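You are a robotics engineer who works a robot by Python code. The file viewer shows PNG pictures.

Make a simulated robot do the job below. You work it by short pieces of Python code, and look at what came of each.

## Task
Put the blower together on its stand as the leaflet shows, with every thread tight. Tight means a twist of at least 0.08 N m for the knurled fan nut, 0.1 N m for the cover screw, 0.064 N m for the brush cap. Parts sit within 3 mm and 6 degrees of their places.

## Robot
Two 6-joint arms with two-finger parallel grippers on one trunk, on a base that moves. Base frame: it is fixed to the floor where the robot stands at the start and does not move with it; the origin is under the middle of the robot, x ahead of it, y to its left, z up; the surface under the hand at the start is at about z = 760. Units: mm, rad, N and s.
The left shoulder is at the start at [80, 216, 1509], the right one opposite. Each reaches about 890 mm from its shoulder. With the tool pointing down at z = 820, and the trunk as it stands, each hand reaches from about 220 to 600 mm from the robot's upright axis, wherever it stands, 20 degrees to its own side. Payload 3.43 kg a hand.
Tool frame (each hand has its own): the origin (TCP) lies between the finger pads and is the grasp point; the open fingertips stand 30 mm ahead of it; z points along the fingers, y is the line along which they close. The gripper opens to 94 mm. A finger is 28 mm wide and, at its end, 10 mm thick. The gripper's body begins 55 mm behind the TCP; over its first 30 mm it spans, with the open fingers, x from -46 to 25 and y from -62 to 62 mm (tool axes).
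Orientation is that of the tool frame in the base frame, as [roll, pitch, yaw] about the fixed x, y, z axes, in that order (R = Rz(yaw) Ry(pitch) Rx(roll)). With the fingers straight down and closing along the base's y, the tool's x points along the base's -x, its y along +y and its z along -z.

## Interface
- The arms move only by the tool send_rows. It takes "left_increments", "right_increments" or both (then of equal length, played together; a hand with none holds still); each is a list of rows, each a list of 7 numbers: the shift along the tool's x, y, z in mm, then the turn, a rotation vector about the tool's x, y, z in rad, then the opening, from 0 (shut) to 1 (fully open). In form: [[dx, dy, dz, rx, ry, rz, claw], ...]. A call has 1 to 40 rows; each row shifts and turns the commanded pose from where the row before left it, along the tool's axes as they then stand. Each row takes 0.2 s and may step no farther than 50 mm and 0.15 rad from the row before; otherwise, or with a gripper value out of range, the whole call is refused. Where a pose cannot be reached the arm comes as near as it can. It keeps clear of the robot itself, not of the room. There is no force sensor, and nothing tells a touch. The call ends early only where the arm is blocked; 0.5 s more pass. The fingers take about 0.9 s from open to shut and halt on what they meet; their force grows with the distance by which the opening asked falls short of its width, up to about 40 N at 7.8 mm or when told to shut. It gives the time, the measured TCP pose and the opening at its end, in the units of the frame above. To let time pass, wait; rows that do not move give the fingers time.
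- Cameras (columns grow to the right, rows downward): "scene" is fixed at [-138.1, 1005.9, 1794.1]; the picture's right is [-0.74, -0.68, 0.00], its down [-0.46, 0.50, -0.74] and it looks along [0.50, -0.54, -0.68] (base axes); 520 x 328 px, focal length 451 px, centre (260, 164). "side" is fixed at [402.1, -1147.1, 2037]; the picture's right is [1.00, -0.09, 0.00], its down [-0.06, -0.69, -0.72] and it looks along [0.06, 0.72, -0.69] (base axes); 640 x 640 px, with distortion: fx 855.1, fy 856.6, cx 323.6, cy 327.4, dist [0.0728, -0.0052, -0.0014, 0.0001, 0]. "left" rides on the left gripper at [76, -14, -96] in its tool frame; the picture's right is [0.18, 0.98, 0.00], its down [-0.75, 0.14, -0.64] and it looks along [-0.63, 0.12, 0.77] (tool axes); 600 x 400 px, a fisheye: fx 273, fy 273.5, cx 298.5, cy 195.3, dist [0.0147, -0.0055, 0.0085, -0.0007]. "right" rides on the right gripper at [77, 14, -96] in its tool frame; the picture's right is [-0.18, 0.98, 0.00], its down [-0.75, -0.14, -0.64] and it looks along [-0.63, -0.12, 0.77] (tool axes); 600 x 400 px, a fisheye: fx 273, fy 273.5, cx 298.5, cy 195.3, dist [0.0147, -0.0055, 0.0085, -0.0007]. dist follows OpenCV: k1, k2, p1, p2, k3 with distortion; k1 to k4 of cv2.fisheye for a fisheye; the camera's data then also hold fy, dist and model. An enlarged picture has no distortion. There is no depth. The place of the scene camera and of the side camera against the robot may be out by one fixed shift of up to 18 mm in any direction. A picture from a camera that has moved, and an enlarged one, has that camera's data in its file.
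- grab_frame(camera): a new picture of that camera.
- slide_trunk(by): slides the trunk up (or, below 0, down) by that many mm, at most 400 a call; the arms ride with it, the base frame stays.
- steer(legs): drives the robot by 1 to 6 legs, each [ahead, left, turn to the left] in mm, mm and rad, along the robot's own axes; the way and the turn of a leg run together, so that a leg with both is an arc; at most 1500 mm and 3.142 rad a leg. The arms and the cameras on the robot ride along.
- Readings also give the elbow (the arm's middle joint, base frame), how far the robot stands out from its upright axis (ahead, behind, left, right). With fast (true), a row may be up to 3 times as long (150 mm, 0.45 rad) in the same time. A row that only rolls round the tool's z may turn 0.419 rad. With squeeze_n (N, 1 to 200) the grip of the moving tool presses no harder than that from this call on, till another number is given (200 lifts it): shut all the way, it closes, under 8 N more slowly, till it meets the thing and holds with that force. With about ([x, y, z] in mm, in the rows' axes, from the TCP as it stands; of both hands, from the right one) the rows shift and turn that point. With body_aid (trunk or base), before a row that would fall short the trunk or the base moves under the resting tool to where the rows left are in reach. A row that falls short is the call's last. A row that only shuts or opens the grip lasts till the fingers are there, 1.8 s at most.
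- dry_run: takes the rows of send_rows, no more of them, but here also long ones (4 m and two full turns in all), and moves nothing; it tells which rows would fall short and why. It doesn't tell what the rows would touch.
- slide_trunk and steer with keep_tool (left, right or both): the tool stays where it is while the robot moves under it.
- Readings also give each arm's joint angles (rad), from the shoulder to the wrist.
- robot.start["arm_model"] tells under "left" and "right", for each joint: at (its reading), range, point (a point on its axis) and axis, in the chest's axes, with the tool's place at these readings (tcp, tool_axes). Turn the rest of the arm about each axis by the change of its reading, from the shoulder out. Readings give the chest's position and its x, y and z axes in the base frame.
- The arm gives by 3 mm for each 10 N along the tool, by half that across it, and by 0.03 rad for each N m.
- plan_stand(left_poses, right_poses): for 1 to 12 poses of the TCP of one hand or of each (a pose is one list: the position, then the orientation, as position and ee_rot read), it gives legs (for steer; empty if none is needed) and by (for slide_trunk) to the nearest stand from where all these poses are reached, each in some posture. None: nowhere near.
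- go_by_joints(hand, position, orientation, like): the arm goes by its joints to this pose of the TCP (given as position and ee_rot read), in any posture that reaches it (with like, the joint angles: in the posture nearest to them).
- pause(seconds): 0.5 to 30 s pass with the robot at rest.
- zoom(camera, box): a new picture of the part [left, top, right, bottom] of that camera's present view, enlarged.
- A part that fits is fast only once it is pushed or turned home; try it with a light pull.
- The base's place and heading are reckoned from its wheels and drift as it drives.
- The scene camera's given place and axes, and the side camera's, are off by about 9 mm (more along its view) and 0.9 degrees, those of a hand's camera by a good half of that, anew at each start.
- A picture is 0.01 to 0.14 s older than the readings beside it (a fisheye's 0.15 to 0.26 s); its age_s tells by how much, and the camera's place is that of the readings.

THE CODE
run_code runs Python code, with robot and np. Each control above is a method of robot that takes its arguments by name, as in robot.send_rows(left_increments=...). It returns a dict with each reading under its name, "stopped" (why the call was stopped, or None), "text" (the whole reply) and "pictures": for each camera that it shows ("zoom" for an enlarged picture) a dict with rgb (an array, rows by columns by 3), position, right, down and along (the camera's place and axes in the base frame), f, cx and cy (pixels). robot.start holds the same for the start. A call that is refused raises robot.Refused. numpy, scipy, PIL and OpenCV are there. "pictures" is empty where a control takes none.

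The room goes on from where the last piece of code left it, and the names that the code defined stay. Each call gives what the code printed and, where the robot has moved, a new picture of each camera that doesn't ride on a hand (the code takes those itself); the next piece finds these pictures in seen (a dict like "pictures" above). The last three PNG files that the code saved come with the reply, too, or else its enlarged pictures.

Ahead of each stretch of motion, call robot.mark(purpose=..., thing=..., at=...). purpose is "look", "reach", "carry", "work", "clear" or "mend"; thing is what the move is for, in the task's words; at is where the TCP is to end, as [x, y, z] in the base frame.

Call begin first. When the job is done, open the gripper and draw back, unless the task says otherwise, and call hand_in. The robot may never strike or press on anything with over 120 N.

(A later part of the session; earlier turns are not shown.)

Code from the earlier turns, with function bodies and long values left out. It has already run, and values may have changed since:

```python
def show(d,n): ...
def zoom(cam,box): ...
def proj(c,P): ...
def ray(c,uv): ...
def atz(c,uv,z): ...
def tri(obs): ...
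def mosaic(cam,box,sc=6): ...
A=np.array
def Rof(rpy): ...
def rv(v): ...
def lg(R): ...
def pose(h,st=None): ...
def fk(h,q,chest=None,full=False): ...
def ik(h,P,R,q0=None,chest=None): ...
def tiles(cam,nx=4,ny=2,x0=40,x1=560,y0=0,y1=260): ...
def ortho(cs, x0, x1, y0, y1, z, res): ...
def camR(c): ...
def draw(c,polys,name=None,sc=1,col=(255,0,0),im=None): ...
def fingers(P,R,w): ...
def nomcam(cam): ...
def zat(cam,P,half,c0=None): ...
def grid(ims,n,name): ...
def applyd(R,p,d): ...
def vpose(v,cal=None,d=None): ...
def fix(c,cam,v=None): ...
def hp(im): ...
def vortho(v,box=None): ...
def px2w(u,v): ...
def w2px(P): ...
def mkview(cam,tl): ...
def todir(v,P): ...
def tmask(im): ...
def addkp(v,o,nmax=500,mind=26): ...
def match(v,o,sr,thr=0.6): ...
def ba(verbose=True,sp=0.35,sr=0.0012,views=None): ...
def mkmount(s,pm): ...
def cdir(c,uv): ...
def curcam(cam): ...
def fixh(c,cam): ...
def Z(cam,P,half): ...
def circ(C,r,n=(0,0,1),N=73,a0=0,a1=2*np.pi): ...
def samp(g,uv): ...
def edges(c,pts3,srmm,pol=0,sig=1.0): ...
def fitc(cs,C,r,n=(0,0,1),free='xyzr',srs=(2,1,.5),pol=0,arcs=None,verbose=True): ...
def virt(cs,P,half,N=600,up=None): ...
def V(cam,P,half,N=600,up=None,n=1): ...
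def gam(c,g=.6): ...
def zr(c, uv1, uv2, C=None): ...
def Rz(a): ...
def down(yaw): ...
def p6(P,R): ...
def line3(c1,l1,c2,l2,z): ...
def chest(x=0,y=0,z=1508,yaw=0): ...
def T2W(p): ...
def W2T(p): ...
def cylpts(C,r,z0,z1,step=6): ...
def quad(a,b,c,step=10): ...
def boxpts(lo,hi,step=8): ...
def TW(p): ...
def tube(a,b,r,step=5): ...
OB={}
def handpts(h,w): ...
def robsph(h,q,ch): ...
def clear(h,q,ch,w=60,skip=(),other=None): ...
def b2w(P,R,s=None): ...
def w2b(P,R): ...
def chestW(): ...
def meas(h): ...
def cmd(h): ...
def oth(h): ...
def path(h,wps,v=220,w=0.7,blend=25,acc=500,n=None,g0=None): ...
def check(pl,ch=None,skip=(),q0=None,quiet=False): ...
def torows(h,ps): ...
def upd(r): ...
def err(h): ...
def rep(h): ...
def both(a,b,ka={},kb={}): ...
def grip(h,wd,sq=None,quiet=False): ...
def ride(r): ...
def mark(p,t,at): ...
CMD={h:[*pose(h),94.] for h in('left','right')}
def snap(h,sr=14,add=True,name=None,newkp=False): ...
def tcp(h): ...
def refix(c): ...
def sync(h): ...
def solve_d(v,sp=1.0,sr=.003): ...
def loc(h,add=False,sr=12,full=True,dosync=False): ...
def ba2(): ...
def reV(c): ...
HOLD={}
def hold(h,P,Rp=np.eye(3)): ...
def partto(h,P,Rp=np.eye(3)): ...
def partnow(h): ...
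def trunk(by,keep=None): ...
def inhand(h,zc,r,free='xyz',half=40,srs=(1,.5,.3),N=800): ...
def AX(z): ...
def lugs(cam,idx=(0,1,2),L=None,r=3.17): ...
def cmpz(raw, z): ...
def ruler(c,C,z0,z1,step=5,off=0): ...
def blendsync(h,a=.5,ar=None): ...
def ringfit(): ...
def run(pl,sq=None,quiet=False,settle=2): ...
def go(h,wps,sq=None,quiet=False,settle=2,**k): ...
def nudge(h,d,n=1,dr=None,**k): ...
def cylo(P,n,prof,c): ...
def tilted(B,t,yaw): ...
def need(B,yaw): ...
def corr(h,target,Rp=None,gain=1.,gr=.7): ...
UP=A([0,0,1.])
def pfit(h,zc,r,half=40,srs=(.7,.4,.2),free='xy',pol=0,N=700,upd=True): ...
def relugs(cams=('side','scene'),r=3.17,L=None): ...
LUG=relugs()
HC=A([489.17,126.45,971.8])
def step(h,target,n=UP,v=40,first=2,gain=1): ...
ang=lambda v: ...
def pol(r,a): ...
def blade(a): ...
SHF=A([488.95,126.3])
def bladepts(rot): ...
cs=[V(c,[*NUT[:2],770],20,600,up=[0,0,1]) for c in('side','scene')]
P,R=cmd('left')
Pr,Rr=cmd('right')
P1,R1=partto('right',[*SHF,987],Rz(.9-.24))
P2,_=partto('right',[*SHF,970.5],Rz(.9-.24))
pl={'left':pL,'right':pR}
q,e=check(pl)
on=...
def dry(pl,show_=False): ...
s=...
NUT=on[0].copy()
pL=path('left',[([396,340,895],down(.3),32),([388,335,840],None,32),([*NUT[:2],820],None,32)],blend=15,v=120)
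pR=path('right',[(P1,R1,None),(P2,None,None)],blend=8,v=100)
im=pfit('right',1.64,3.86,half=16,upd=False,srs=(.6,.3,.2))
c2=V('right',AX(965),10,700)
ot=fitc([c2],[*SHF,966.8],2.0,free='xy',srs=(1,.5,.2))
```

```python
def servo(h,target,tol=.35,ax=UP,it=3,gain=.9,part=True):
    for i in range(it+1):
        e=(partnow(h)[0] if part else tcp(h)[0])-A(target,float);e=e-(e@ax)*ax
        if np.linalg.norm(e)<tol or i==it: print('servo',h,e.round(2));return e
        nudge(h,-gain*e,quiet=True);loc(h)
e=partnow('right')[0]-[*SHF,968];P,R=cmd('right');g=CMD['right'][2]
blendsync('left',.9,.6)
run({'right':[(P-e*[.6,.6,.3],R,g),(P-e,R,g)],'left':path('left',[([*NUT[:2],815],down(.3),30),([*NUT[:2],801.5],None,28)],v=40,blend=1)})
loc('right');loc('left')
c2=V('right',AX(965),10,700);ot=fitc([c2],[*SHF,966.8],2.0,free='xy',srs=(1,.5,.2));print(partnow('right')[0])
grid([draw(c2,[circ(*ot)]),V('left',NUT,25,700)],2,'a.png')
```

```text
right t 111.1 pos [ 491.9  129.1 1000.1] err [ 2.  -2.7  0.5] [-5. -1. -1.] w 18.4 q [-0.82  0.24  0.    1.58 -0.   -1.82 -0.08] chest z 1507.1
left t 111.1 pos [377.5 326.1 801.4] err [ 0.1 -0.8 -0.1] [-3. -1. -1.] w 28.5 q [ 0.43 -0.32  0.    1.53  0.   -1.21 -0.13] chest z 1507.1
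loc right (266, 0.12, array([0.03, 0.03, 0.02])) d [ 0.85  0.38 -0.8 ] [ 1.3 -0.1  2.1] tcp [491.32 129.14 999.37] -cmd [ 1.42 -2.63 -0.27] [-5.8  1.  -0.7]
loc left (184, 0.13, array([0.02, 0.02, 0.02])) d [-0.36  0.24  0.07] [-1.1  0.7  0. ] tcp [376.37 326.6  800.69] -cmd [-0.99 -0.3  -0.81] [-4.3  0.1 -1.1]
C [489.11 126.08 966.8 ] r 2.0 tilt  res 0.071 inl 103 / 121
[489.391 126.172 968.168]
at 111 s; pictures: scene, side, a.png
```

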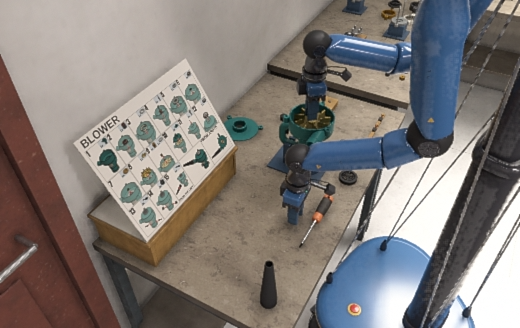

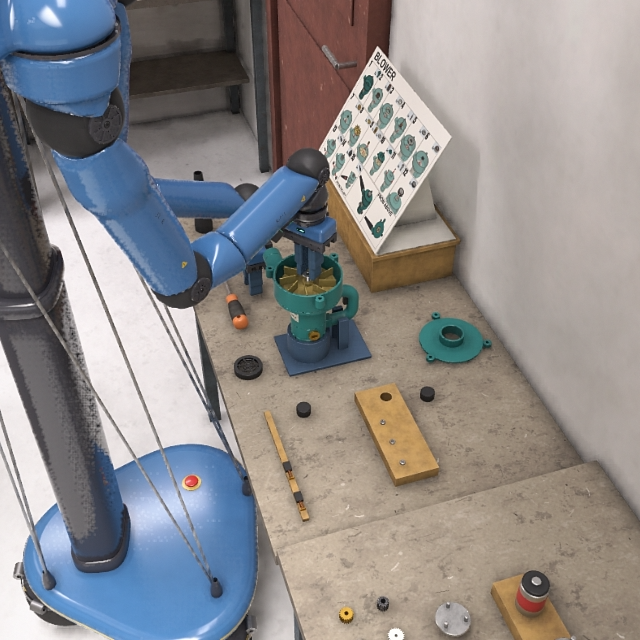

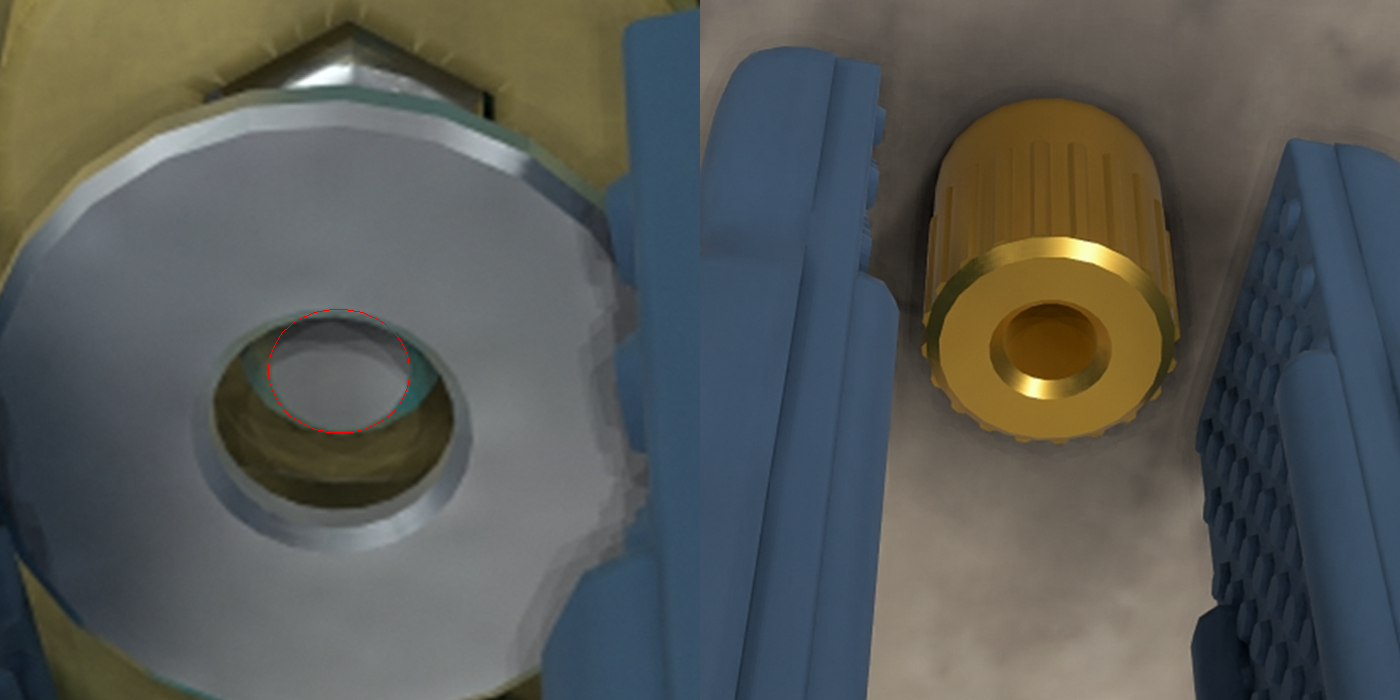

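```python
P,R=cmd('right');Q=P+[-.25,-.05,0];Pl,Rl=cmd('left');Pl=Pl+[1.1,.3,.6]
run({'right':[(Q-[0,0,z_],R,g) for z_ in(.7,1.7,2.8,4,5.2)],'left':[(Pl,Rl,25),(Pl,Rl,20),(Pl,Rl,15),(Pl,Rl,11),(Pl,Rl,11)]},settle=3)
loc('right');loc('left');print(partnow('right')[0])
c2=V('right',AX(965),16,700)
na=V('left',NUT,16,700);on=fitc([na],NUT,4.35,free='xy',srs=(.8,.4,.2));hold('left',on[0]-[0,0,22])
grid([c2,draw(na,[circ(*on)])],2,'a.png')
```

```text
right t 112.8 pos [490.4 130.5 993.8] err [ 0.8 -1.2 -0.6] [-5. -1. -1.] w 18.4 q [-0.82  0.23  0.    1.57 -0.   -1.8  -0.08] chest z 1507.1
left t 112.8 pos [377.7 326.1 801.1] err [-0.8 -1.1 -1. ] [-3. -1. -1.] w 16.7 q [ 0.43 -0.32  0.    1.53  0.   -1.21 -0.13] chest z 1507.1
loc right (259, 0.11, array([0.03, 0.03, 0.02])) d [ 0.06 -0.86 -0.35] [-0.2  0.  -0.2] tcp [489.89 129.21 993.95] -cmd [ 0.24 -2.51 -0.49] [-5.4  0.4 -0.8]
loc left (187, 0.15, array([0.02, 0.02, 0.02])) d [-1.52 -0.59  1.25] [-0.1  0.1 -1. ] tcp [377.58 327.42 801.54] -cmd [-0.89  0.22 -0.56] [-4.2 -0.4 -1.5]
[487.971 126.25  962.746]
C [378.13 327.65 781.01] r 4.35 tilt  res 0.033 inl 104 / 121
hold left [-0.63  0.24 42.53] [ 0.001 -0.004 -1.   ]
at 113 s; pictures: scene, side, a.png
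```

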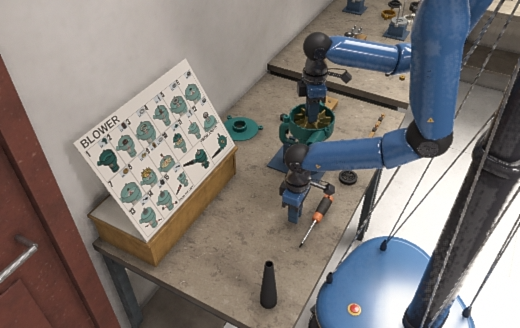

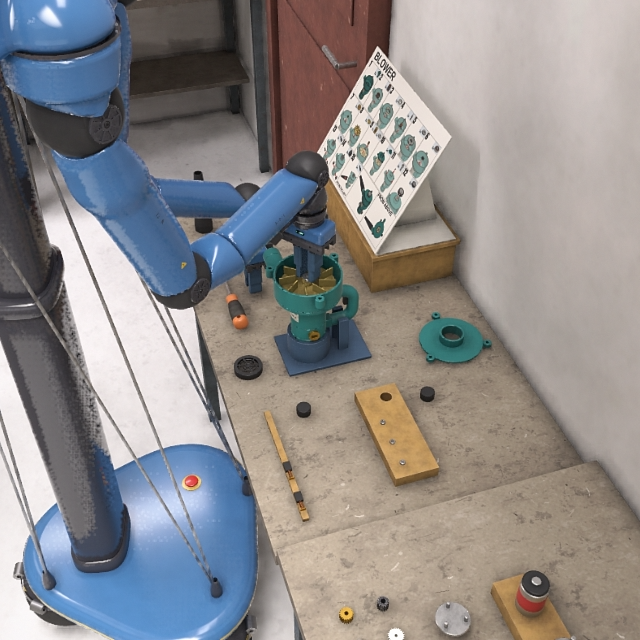

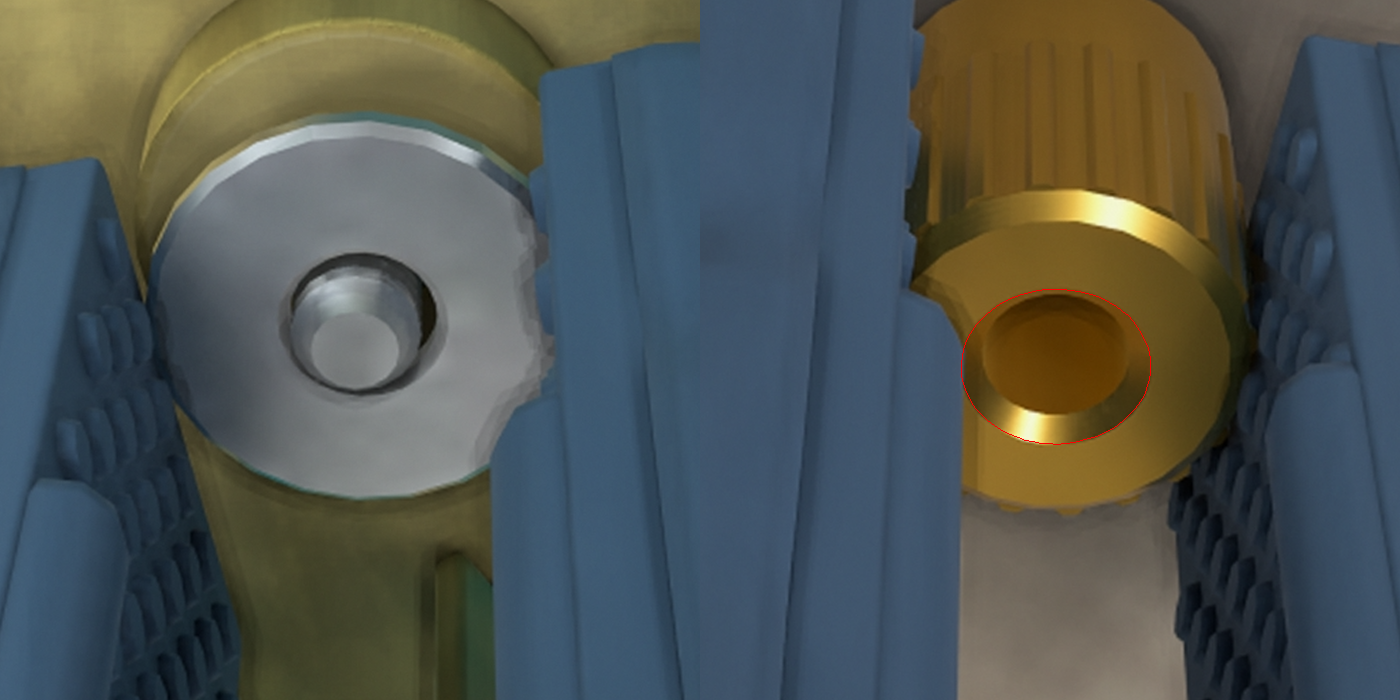

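```python
P,R=cmd('right');Q=P+[.8,0,0];mark('clear','washer',[590,-110,1030])
run({'right':[(Q,R,17),(Q,R,21.5),(Q,R,21.5)]});loc('right')
c2=V('right',AX(958),16,700);show(c2,'a.png')
ow=fitc([c2],[*SHF,956],9.6,free='z',srs=(1.5,.7,.3))
```

```text
right t 114.0 pos [493.3 127.8 996.8] err [ 2.9 -4.   2.4] [-11.  -8.  -2.] w 22.2 q [-0.82  0.24  0.    1.57 -0.01 -1.81 -0.08] chest z 1508.6
loc right (267, 0.12, array([0.03, 0.03, 0.02])) d [ 0.18 -0.06  0.79] [1.7 2.7 0.6] tcp [492.76 127.89 996.68] -cmd [ 2.31 -3.83  2.23] [-7.1 -6.3 -2.8]
C [488.95 126.3  956.36] r 9.6 tilt  res 0.133 inl 26 / 121
at 114 s; pictures: scene, side, a.png
```

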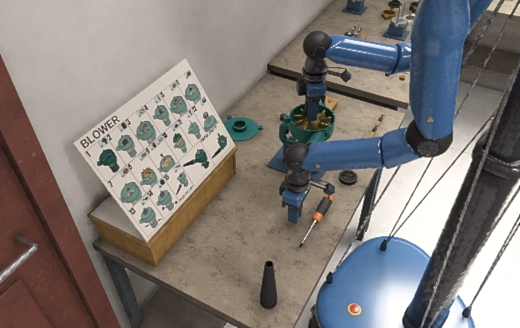

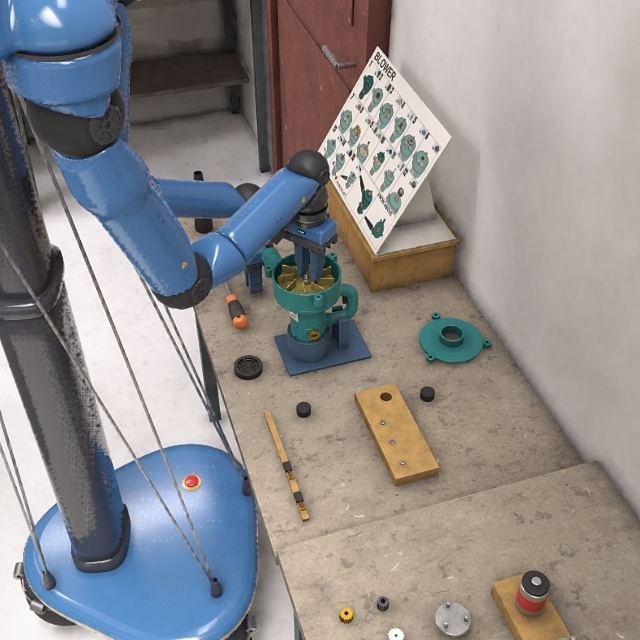

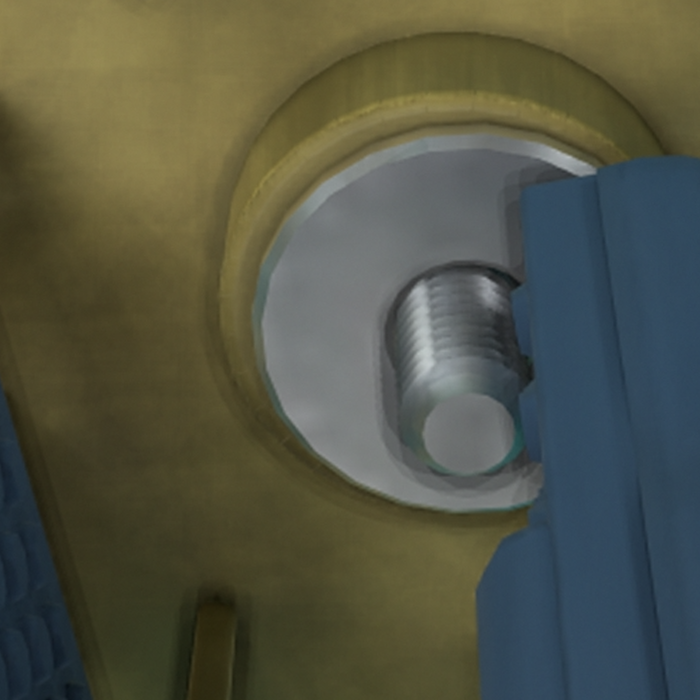

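```python
c=V('side',AX(900),130,900,up=[0,0,1],n=1);c3=V('right',AX(960),75,900)
grid([draw(c,[circ(l,3.17) for l in LUG]+[circ(AX(970.9),63.8)]),draw(c3,[circ(AX(970.9),63.8)]+[circ(l,3.17) for l in LUG])],2,'a.png')
```

```text
at 114 s; pictures: a.png
```

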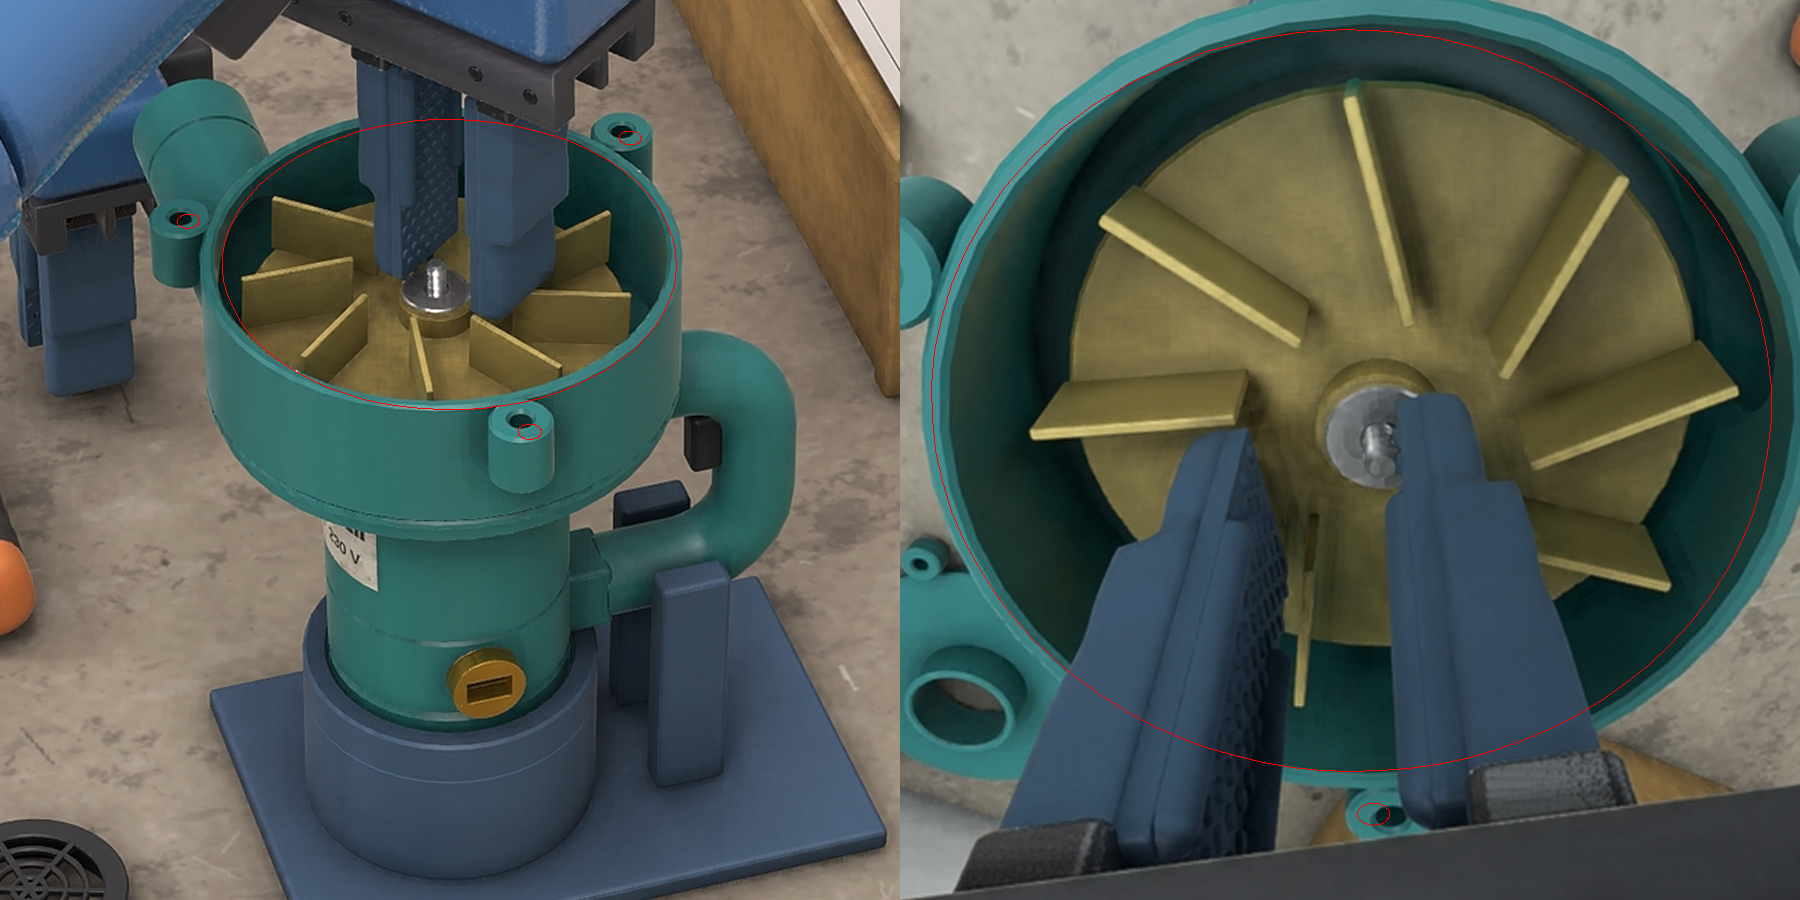

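```python
P,R=cmd('right');mark('clear','washer',P+[0,0,25])
run({'right':[(P+[0,0,2.5],R,21.5),(P+[0,0,6],R,21.5),(P+[0,0,14],R,21.5),(P+[0,0,25],R,21.5)]},settle=3);loc('right')
c=V('side',AX(900),130,900,up=[0,0,1],n=1);c3=V('right',AX(960),75,900)
grid([draw(c,[circ(l,3.17) for l in LUG]+[circ(AX(970.9),63.8)]),draw(c3,[circ(AX(970.9),63.8)]+[circ(l,3.17) for l in LUG]+[circ([*SHF,966.8],2)])],2,'a.png')
```

```text
right t 115.5 pos [ 489.5  128.8 1018.4] err [-0.9 -2.9 -1. ] [-5.  0. -2.] w 21.8 q [-0.82  0.24  0.    1.63 -0.   -1.88 -0.08] chest z 1508.6
loc right (296, 0.11, array([0.03, 0.03, 0.02])) d [ 0.7  -0.26  0.86] [0.3 0.1 0.4] tcp [ 491.09  129.42 1018.15] -cmd [ 0.64 -2.3  -1.29] [-5.4  0.2 -0.9]
at 116 s; pictures: scene, side, a.png
```

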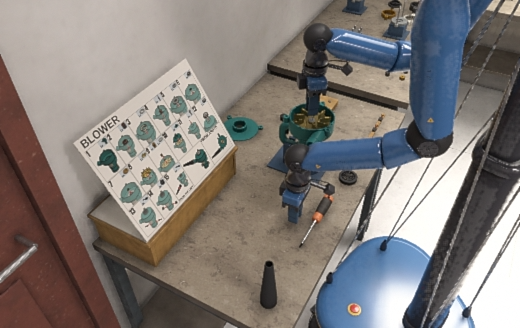

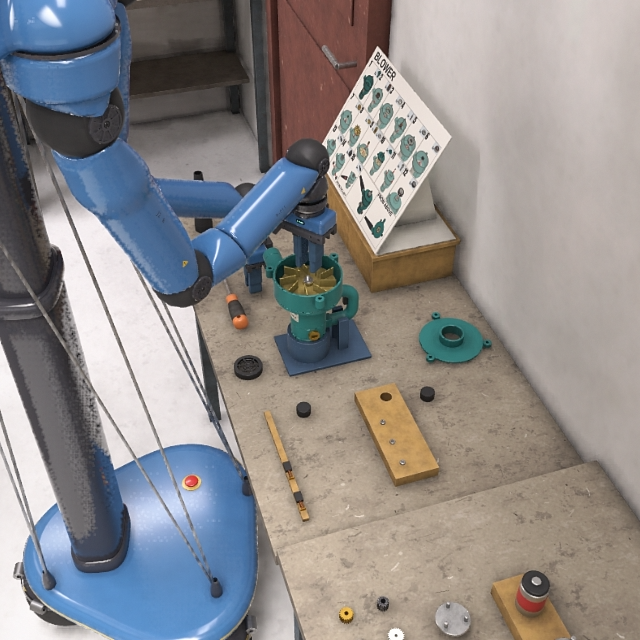

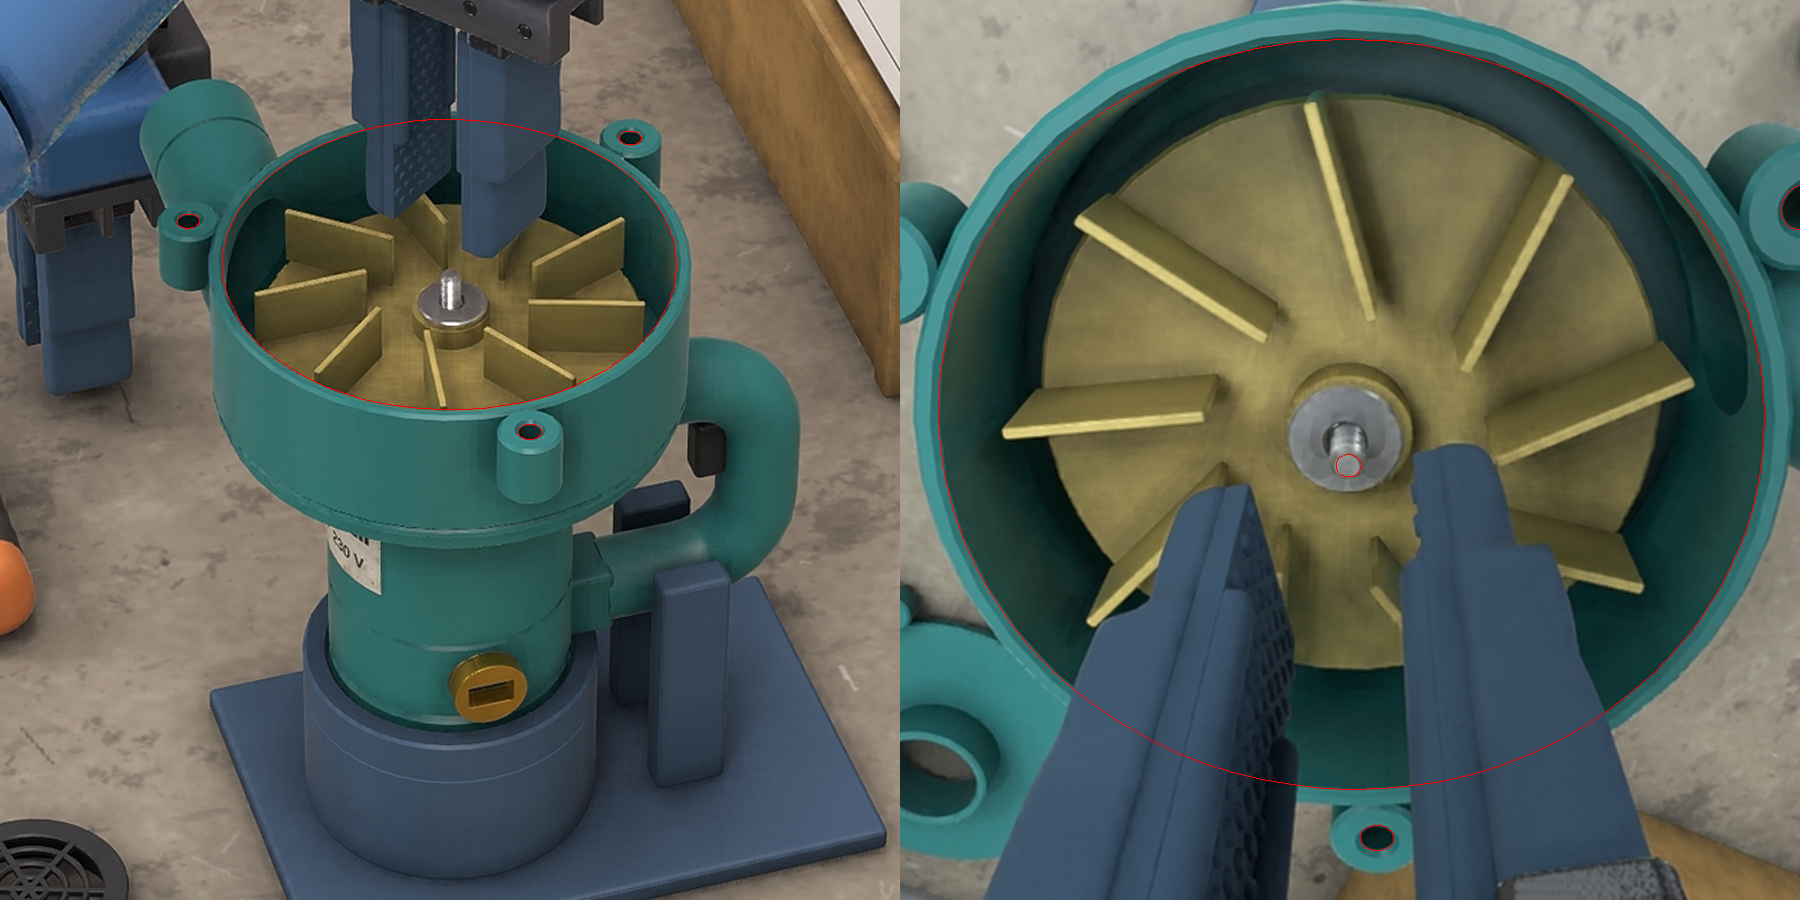

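```python
LUG=relugs(('side','right'))
c2=V('right',AX(965),10,700);ot=fitc([c2,V('side',AX(965),12,600,up=[0,0,1])],[*SHF,966.8],2.0,free='xyz',srs=(1,.5,.2));SHF=ot[0][:2].copy()
blendsync('left',.6);blendsync('right',.5)
OB['shaft']=np.vstack([cylpts(HC,3,955,967,3),cylpts(HC,25,947,965,3),cylpts(HC,40,947,965,3),cylpts(HC,55,947,965,3)])
Pl,Rl=cmd('left');Y0=2.45
P1,R1=partto('left',[*SHF,984],Rz(Y0-.3));P2,_=partto('left',[*SHF,970.5],Rz(Y0-.3))
pL=path('left',[(Pl+[3,2,18],None,None),([400,340,890],Rz(.3)@Rl,None),([425,315,1027],Rz(1.0)@Rl,None),(P1,R1,None),(P2,None,None)],blend=12)
pR=path('right',[([600,-120,1035],down(.24),24)],n=12)
pl={'left':pL,'right':pR};q,e=check(pl);print(dry(pl)['text'])
for p,R,g in pl['left']:
    b=p+R@HOLD['left'][0]-HC;print(int(np.hypot(*b[:2])),int(b[2]),end=' | ')
draw(c2,[circ(*ot)],'a.png')
```

```text
lugs moved [[-0.09, -0.16], [-0.17, -0.14], [-0.06, -0.03]] centre [489.07 126.36 970.83] angle 13.31
C [489.17 125.99 966.9 ] r 2.0 tilt  res 0.032 inl 234 / 242
left rows 19 ikerr (0.0, 18) margin (0.05, 5) dq 0.23 q [-0.38 -0.07  0.    1.99 -0.   -1.92  2.82] {'housing': (25, 13), 'shaft': (16, 18), 'table': (21, 0)}
right rows 12 ikerr (0.0, 18) margin (0.07, 5) dq 0.08 q [-0.16  0.19  0.    1.75  0.   -1.94 -0.07] {'housing': (20, 2), 'shaft': (22, 0)}
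every row is in reach
229 -203 | 230 -180 | 230 -149 | 230 -119 | 224 -92 | 218 -66 | 211 -40 | 205 -13 | 198 10 | 176 12 | 152 12 | 129 12 | 106 12 | 82 12 | 59 12 | 35 12 | 12 12 | 0 7 | 0 -1 |
at 116 s; pictures: scene, side, a.png
```

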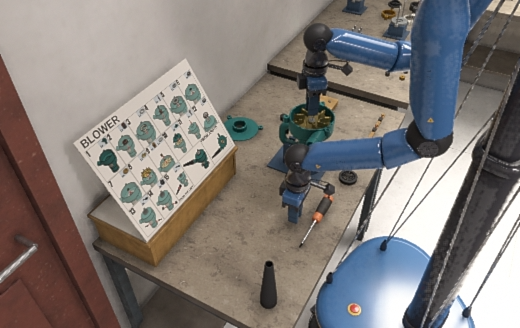

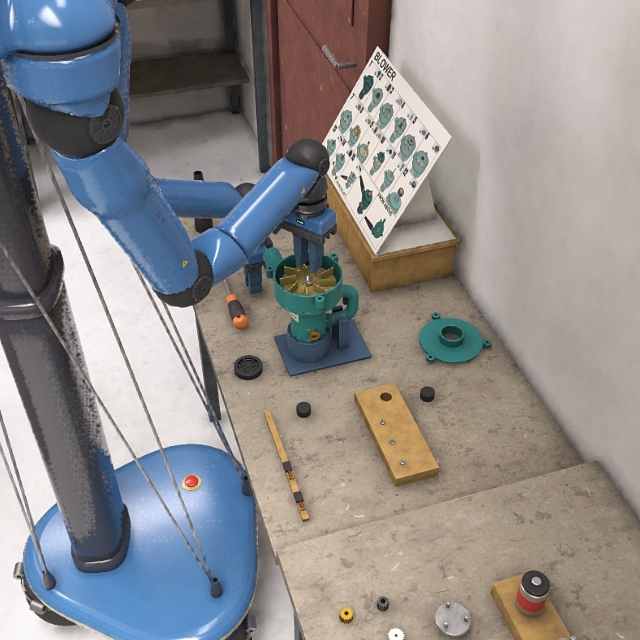

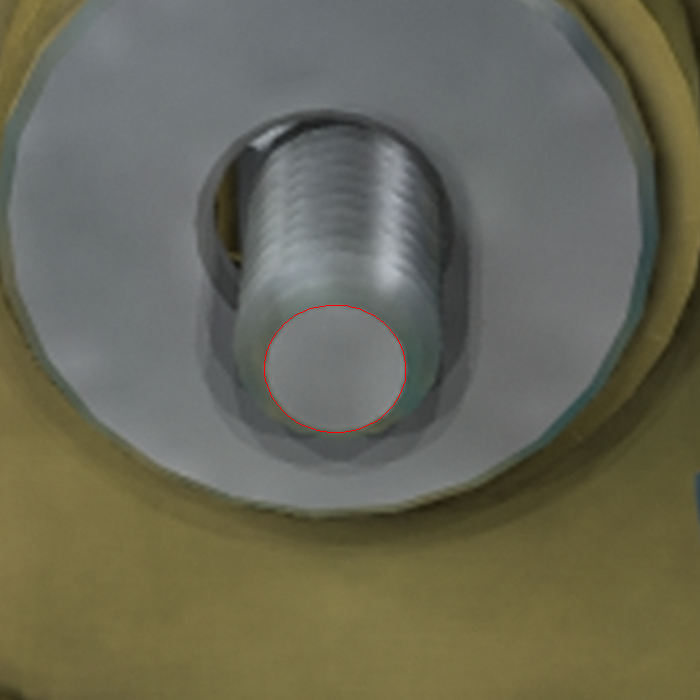

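```python
mark('carry','knurled fan nut',P2);run(pl);loc('left',add=True)
im=pfit('left',22,4.35,half=16,upd=False,srs=(.6,.3,.2))
P1,R1=corr('left',[*SHF,968.2],UP);go('left',[(P1,R1,None)],v=15);loc('left')
servo('left',[*SHF,0],.4);print(partnow('left'))
P,R=partnow('left');cs=[V(c,[*SHF,968],22,700,up=[0,0,1]) for c in('side','scene')]
grid([draw(c,cylo(P,R[:,2],[(0,22,9)],c)) for c in cs],2,'a.png')
```

```text
left t 119.8 pos [ 491.9  125.7 1011.8] err [ 2.3  0.  -1.2] [-0.  4.  3.] w 16.7 q [-0.37 -0.07  0.    1.99 -0.   -1.92  2.82] chest z 1508.0
right t 119.8 pos [ 602.4 -121.1 1035.1] err [ 2.4 -1.1  0.1] [0. 5. 0.] w 23.6 q [-0.16  0.2   0.    1.74  0.   -1.95 -0.08] chest z 1508.0
loc left (249, 0.12, array([0.06, 0.04, 0.02])) d [-1.04 -1.58 -0.33] [ 1.5  0.1 -0.3] tcp [ 492.04  125.29 1012.64] -cmd [ 2.38 -0.36 -0.39] [-0.4  4.1  2. ]
C [491.5  125.56 992.11] r 4.35 tilt  res 0.033 inl 103 / 121
  shift [ 0.04 -0.05  0.  ] part-axis [  2.24  -0.89 970.11] n [0.004 0.    1.   ]
left t 120.7 pos [ 488.8  126.1 1009.1] err [ 1.5  0.  -2. ] [-0.  7.  3.] w 16.7 q [-0.38 -0.08  0.    1.99 -0.   -1.91  2.82] chest z 1508.0
loc left (243, 0.12, array([0.06, 0.04, 0.02])) d [-0.54 -0.48 -0.39] [-0.1  1.9 -0.5] tcp [ 489.3   125.68 1010.1 ] -cmd [ 1.95 -0.34 -1.02] [-1.2  5.5  0.6]
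loc left (245, 0.11, array([0.05, 0.04, 0.02])) d [-0.55 -0.56 -0.47] [-0.1  2.3 -0.6] tcp [ 489.39  125.68 1010.11] -cmd [ 1.61 -0.35 -1.  ] [-1.2  5.8  0.7]
loc left (242, 0.12, array([0.06, 0.04, 0.02])) d [-0.53 -0.61 -0.45] [-0.1  2.1 -0.6] tcp [ 489.41  125.63 1010.14] -cmd [ 1.27 -0.41 -0.97] [-1.1  5.7  0.6]
servo left [-0.37 -0.06  0.  ]
(array([488.796, 125.929, 967.613]), array([[-0.548, -0.837,  0.003],
       [ 0.837, -0.548,  0.001],
       [ 0.001,  0.003,  1.   ]]))
at 122 s; pictures: scene, side, a.png
```

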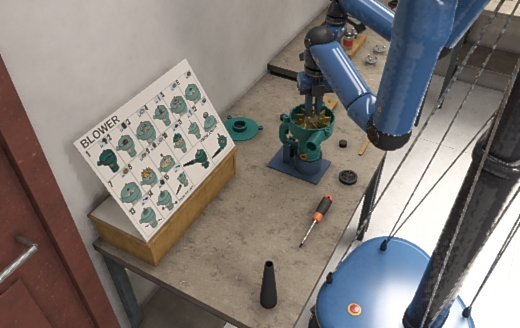

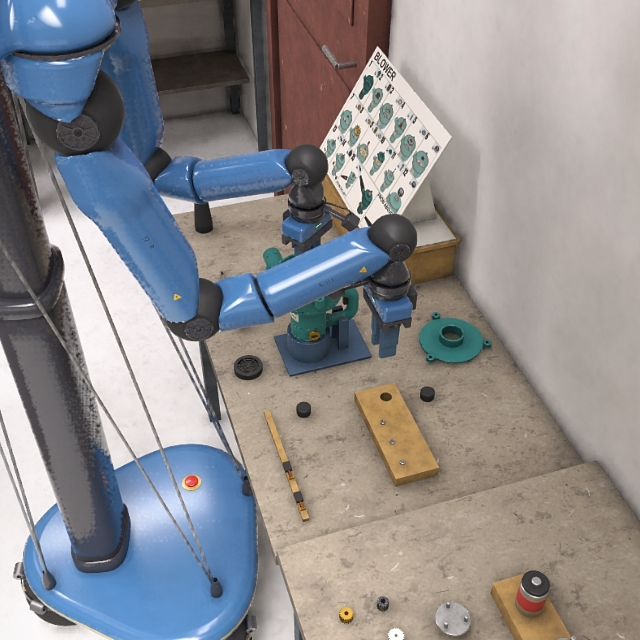

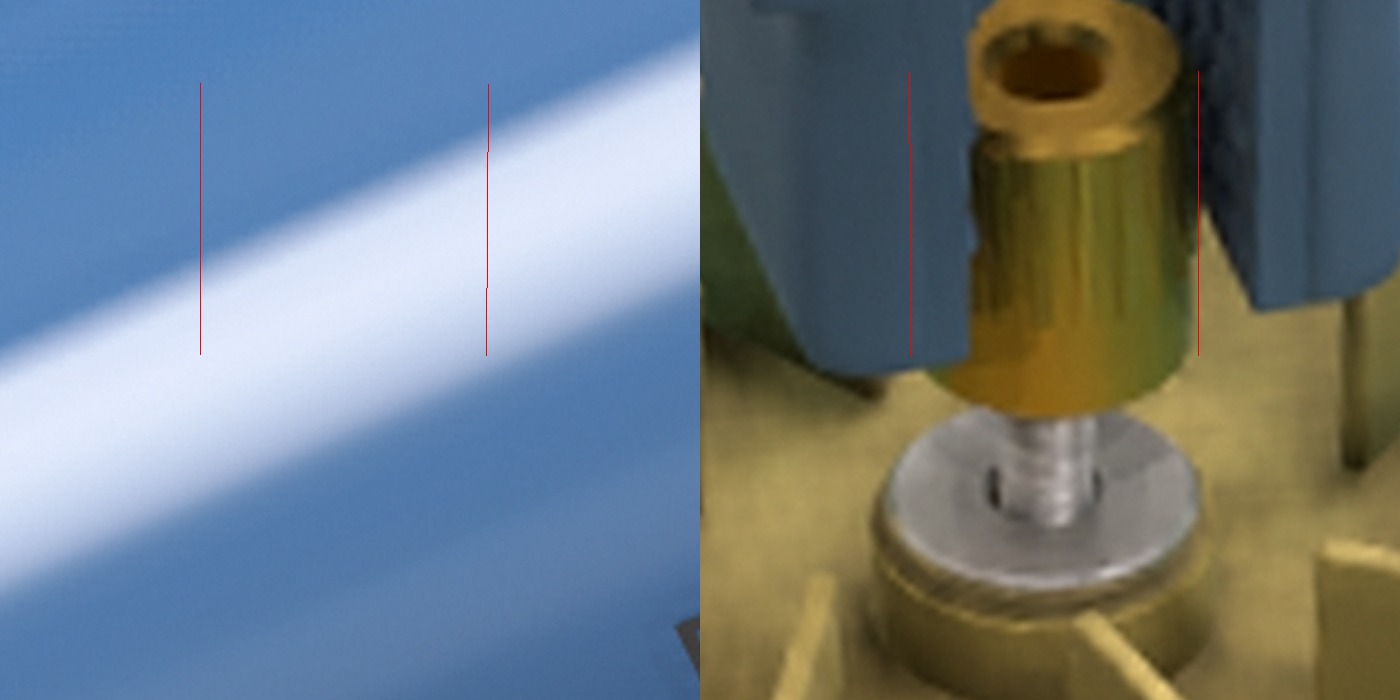

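```python
for i in range(3):
    z0=partnow('left')[0][2];nudge('left',[0,0,-3.5],3,quiet=True);loc('left');P=partnow('left')[0];print(P)
    if z0-P[2]<2.3: break
cs=[V('scene',[*SHF,965],22,700,up=[0,0,1]),V('left',[*SHF,965],45,700)];grid(cs,2,'a.png')
```

```text
loc left (233, 0.13, array([0.06, 0.04, 0.02])) d [-0.54 -1.28  0.42] [ 0.7 -1.   0.9] tcp [ 490.67  126.07 1007.08] -cmd [ 2.52  0.03 -0.54] [-1.3  5.5  0.7]
[490.056 126.359 964.551]
loc left (242, 0.12, array([0.05, 0.03, 0.02])) d [-1.78 -1.22  0.24] [0.5 0.9 2.2] tcp [ 490.22  126.45 1003.91] -cmd [ 2.07  0.4  -0.2 ] [-1.3  6.1  0.6]
[489.583 126.739 961.383]
loc left (233, 0.12, array([0.06, 0.04, 0.02])) d [-1.89 -1.07 -0.38] [1.  0.9 2.2] tcp [ 490.14  126.35 1003.29] -cmd [2.   0.3  2.67] [-0.1  5.5  0.9]
[489.527 126.691 960.757]
at 125 s; pictures: scene, side, a.png
```

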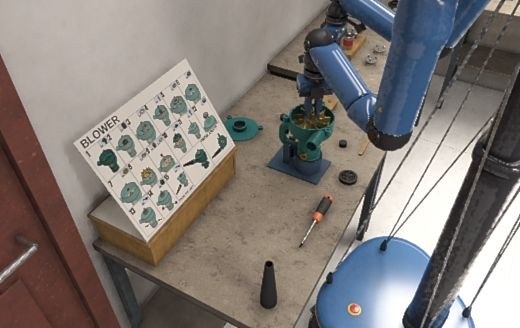

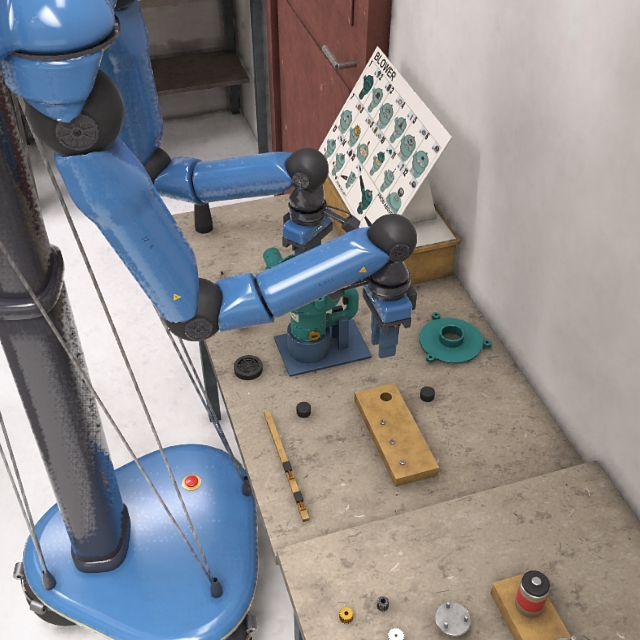

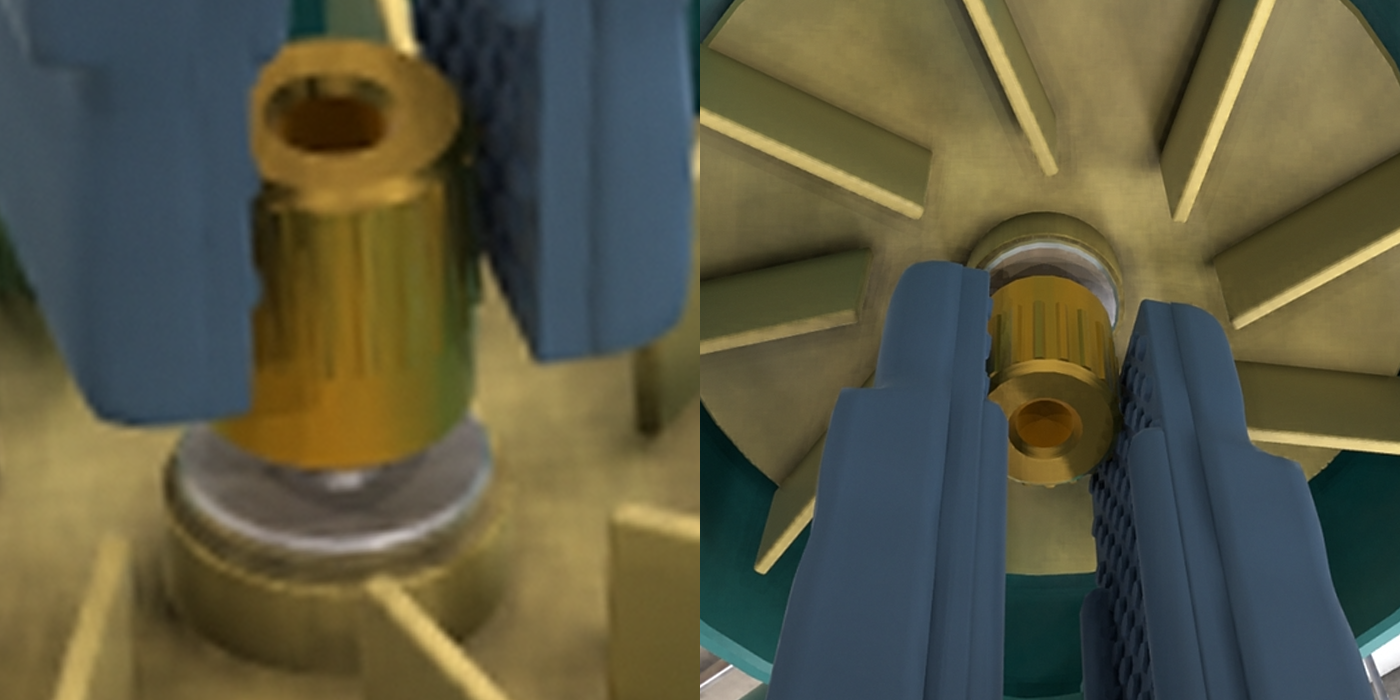

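```python
def spin(h,a,dz=0,stepa=.148,q=None,axis=None,g=None,ease=True):
    "poses turning by a (world sense about axis) round the held part's axis"
    P,R=cmd(h);q=HOLD[h][0] if q is None else q;C=P+R@q;axis=UP if axis is None else axis
    n=int(np.ceil(abs(a)/stepa));ts=np.arange(1,n+1)/n;g=CMD[h][2] if g is None else g
    return [(C+axis*dz*t-rv(axis*a*t)@R@q,rv(axis*a*t)@R,g) for t in ts]
def fanangle(cam):
    c=V(cam,[*SHF,965],62,800);g=c['rgb'].astype(np.float32).mean(2);A_=np.arange(0,40,.25);sc=[]
    for a in A_:
        pts=[]
        for k in range(9):
            I=pol(24.3,a+40*k);O=pol(55.3,a+14.5+40*k);pts+=[A([*SHF,965.1])+I+(O-I)*t for t in np.linspace(.1,.9,12)]
        sc.append(samp(g,proj(c,A(pts))[None]).mean())
    a=A_[np.argmax(sc)];print('fan angle',a);return c
fanangle('left')
mark('work','knurled fan nut',cmd('left')[0]-[0,0,4])
run({'left':spin('left',-1.45)});loc('left');print(partnow('left')[0]);c=fanangle('left');show(c,'a.png')
```

```text
fan angle 10.0
left t 128.1 pos [ 490.1  126.6 1002.6] err [2.6 0.6 2. ] [ 3. -3.  4.] w 16.7 q [-0.37 -0.09  0.    1.98  0.   -1.88  1.37] chest z 1508.0
loc left (256, 0.18, array([0.04, 0.03, 0.02])) d [-0.66 -1.29  0.06] [0.3 2.5 0.2] tcp [ 488.92  125.63 1002.93] -cmd [ 1.45 -0.34  2.31] [0.5 0.3 2.7]
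[489.198 126.067 960.395]
fan angle 9.75
at 128 s; pictures: scene, side, a.png
```

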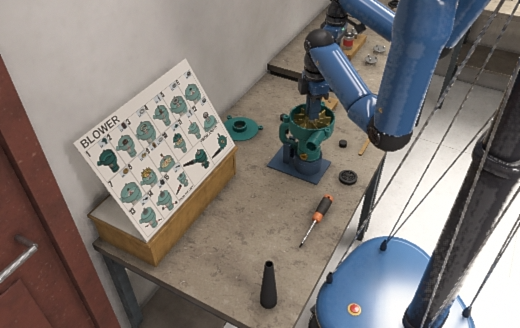

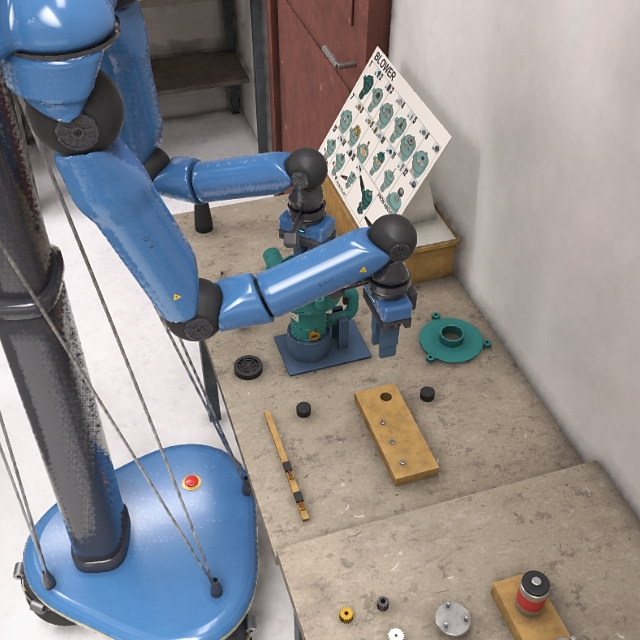

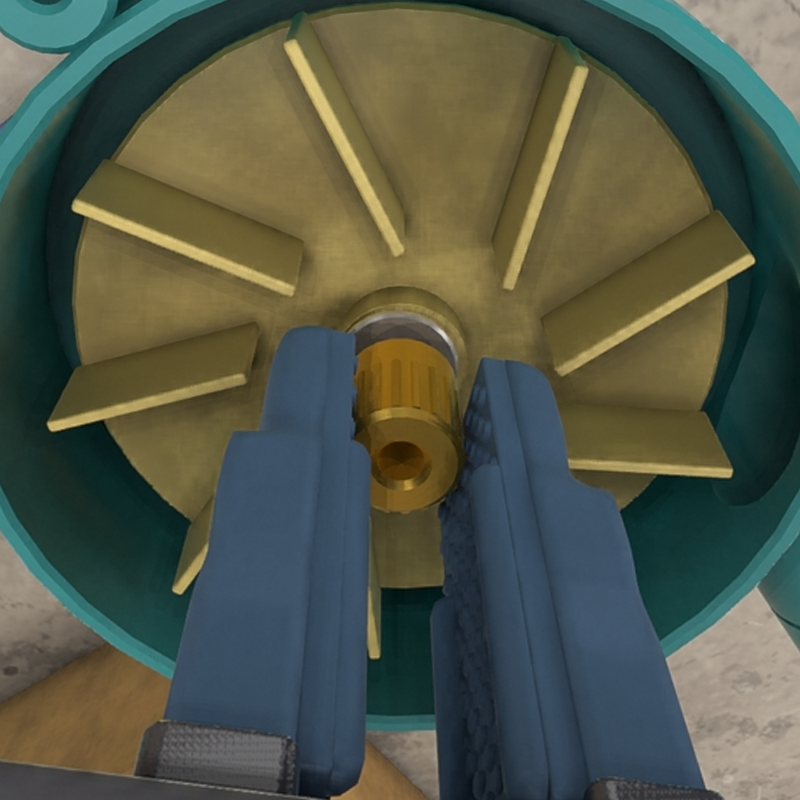

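```python
run({'left':spin('left',-4.25,dz=-.5)});loc('left');print(partnow('left')[0]);c=fanangle('left');im=pfit('left',22,4.35,half=16,upd=False,srs=(.6,.3,.2));grid([c,im],2,'a.png')
```

```text
left t 134.4 pos [ 488.2  128.  1001.8] err [-0.   1.7  1.7] [-4. -3.  8.] w 16.7 q [-0.37 -0.09  0.    1.97 -0.   -1.88 -2.88] chest z 1508.0
loc left (366, 0.07, array([0.04, 0.03, 0.01])) d [-0.65 -0.55 -0.77] [1.7 0.3 1. ] tcp [ 489.95  127.09 1002.24] -cmd [1.68 0.78 2.12] [-4.9 -3.9  9.7]
[489.61  126.955 959.704]
fan angle 9.5
C [489.4 127.  981.7] r 4.35 tilt  res 0.047 inl 108 / 121
  shift [-0.07 -0.03  0.  ] part-axis [  0.37   0.48 959.7 ] n [-0.006  0.003  1.   ]
at 134 s; pictures: scene, side, a.png
```

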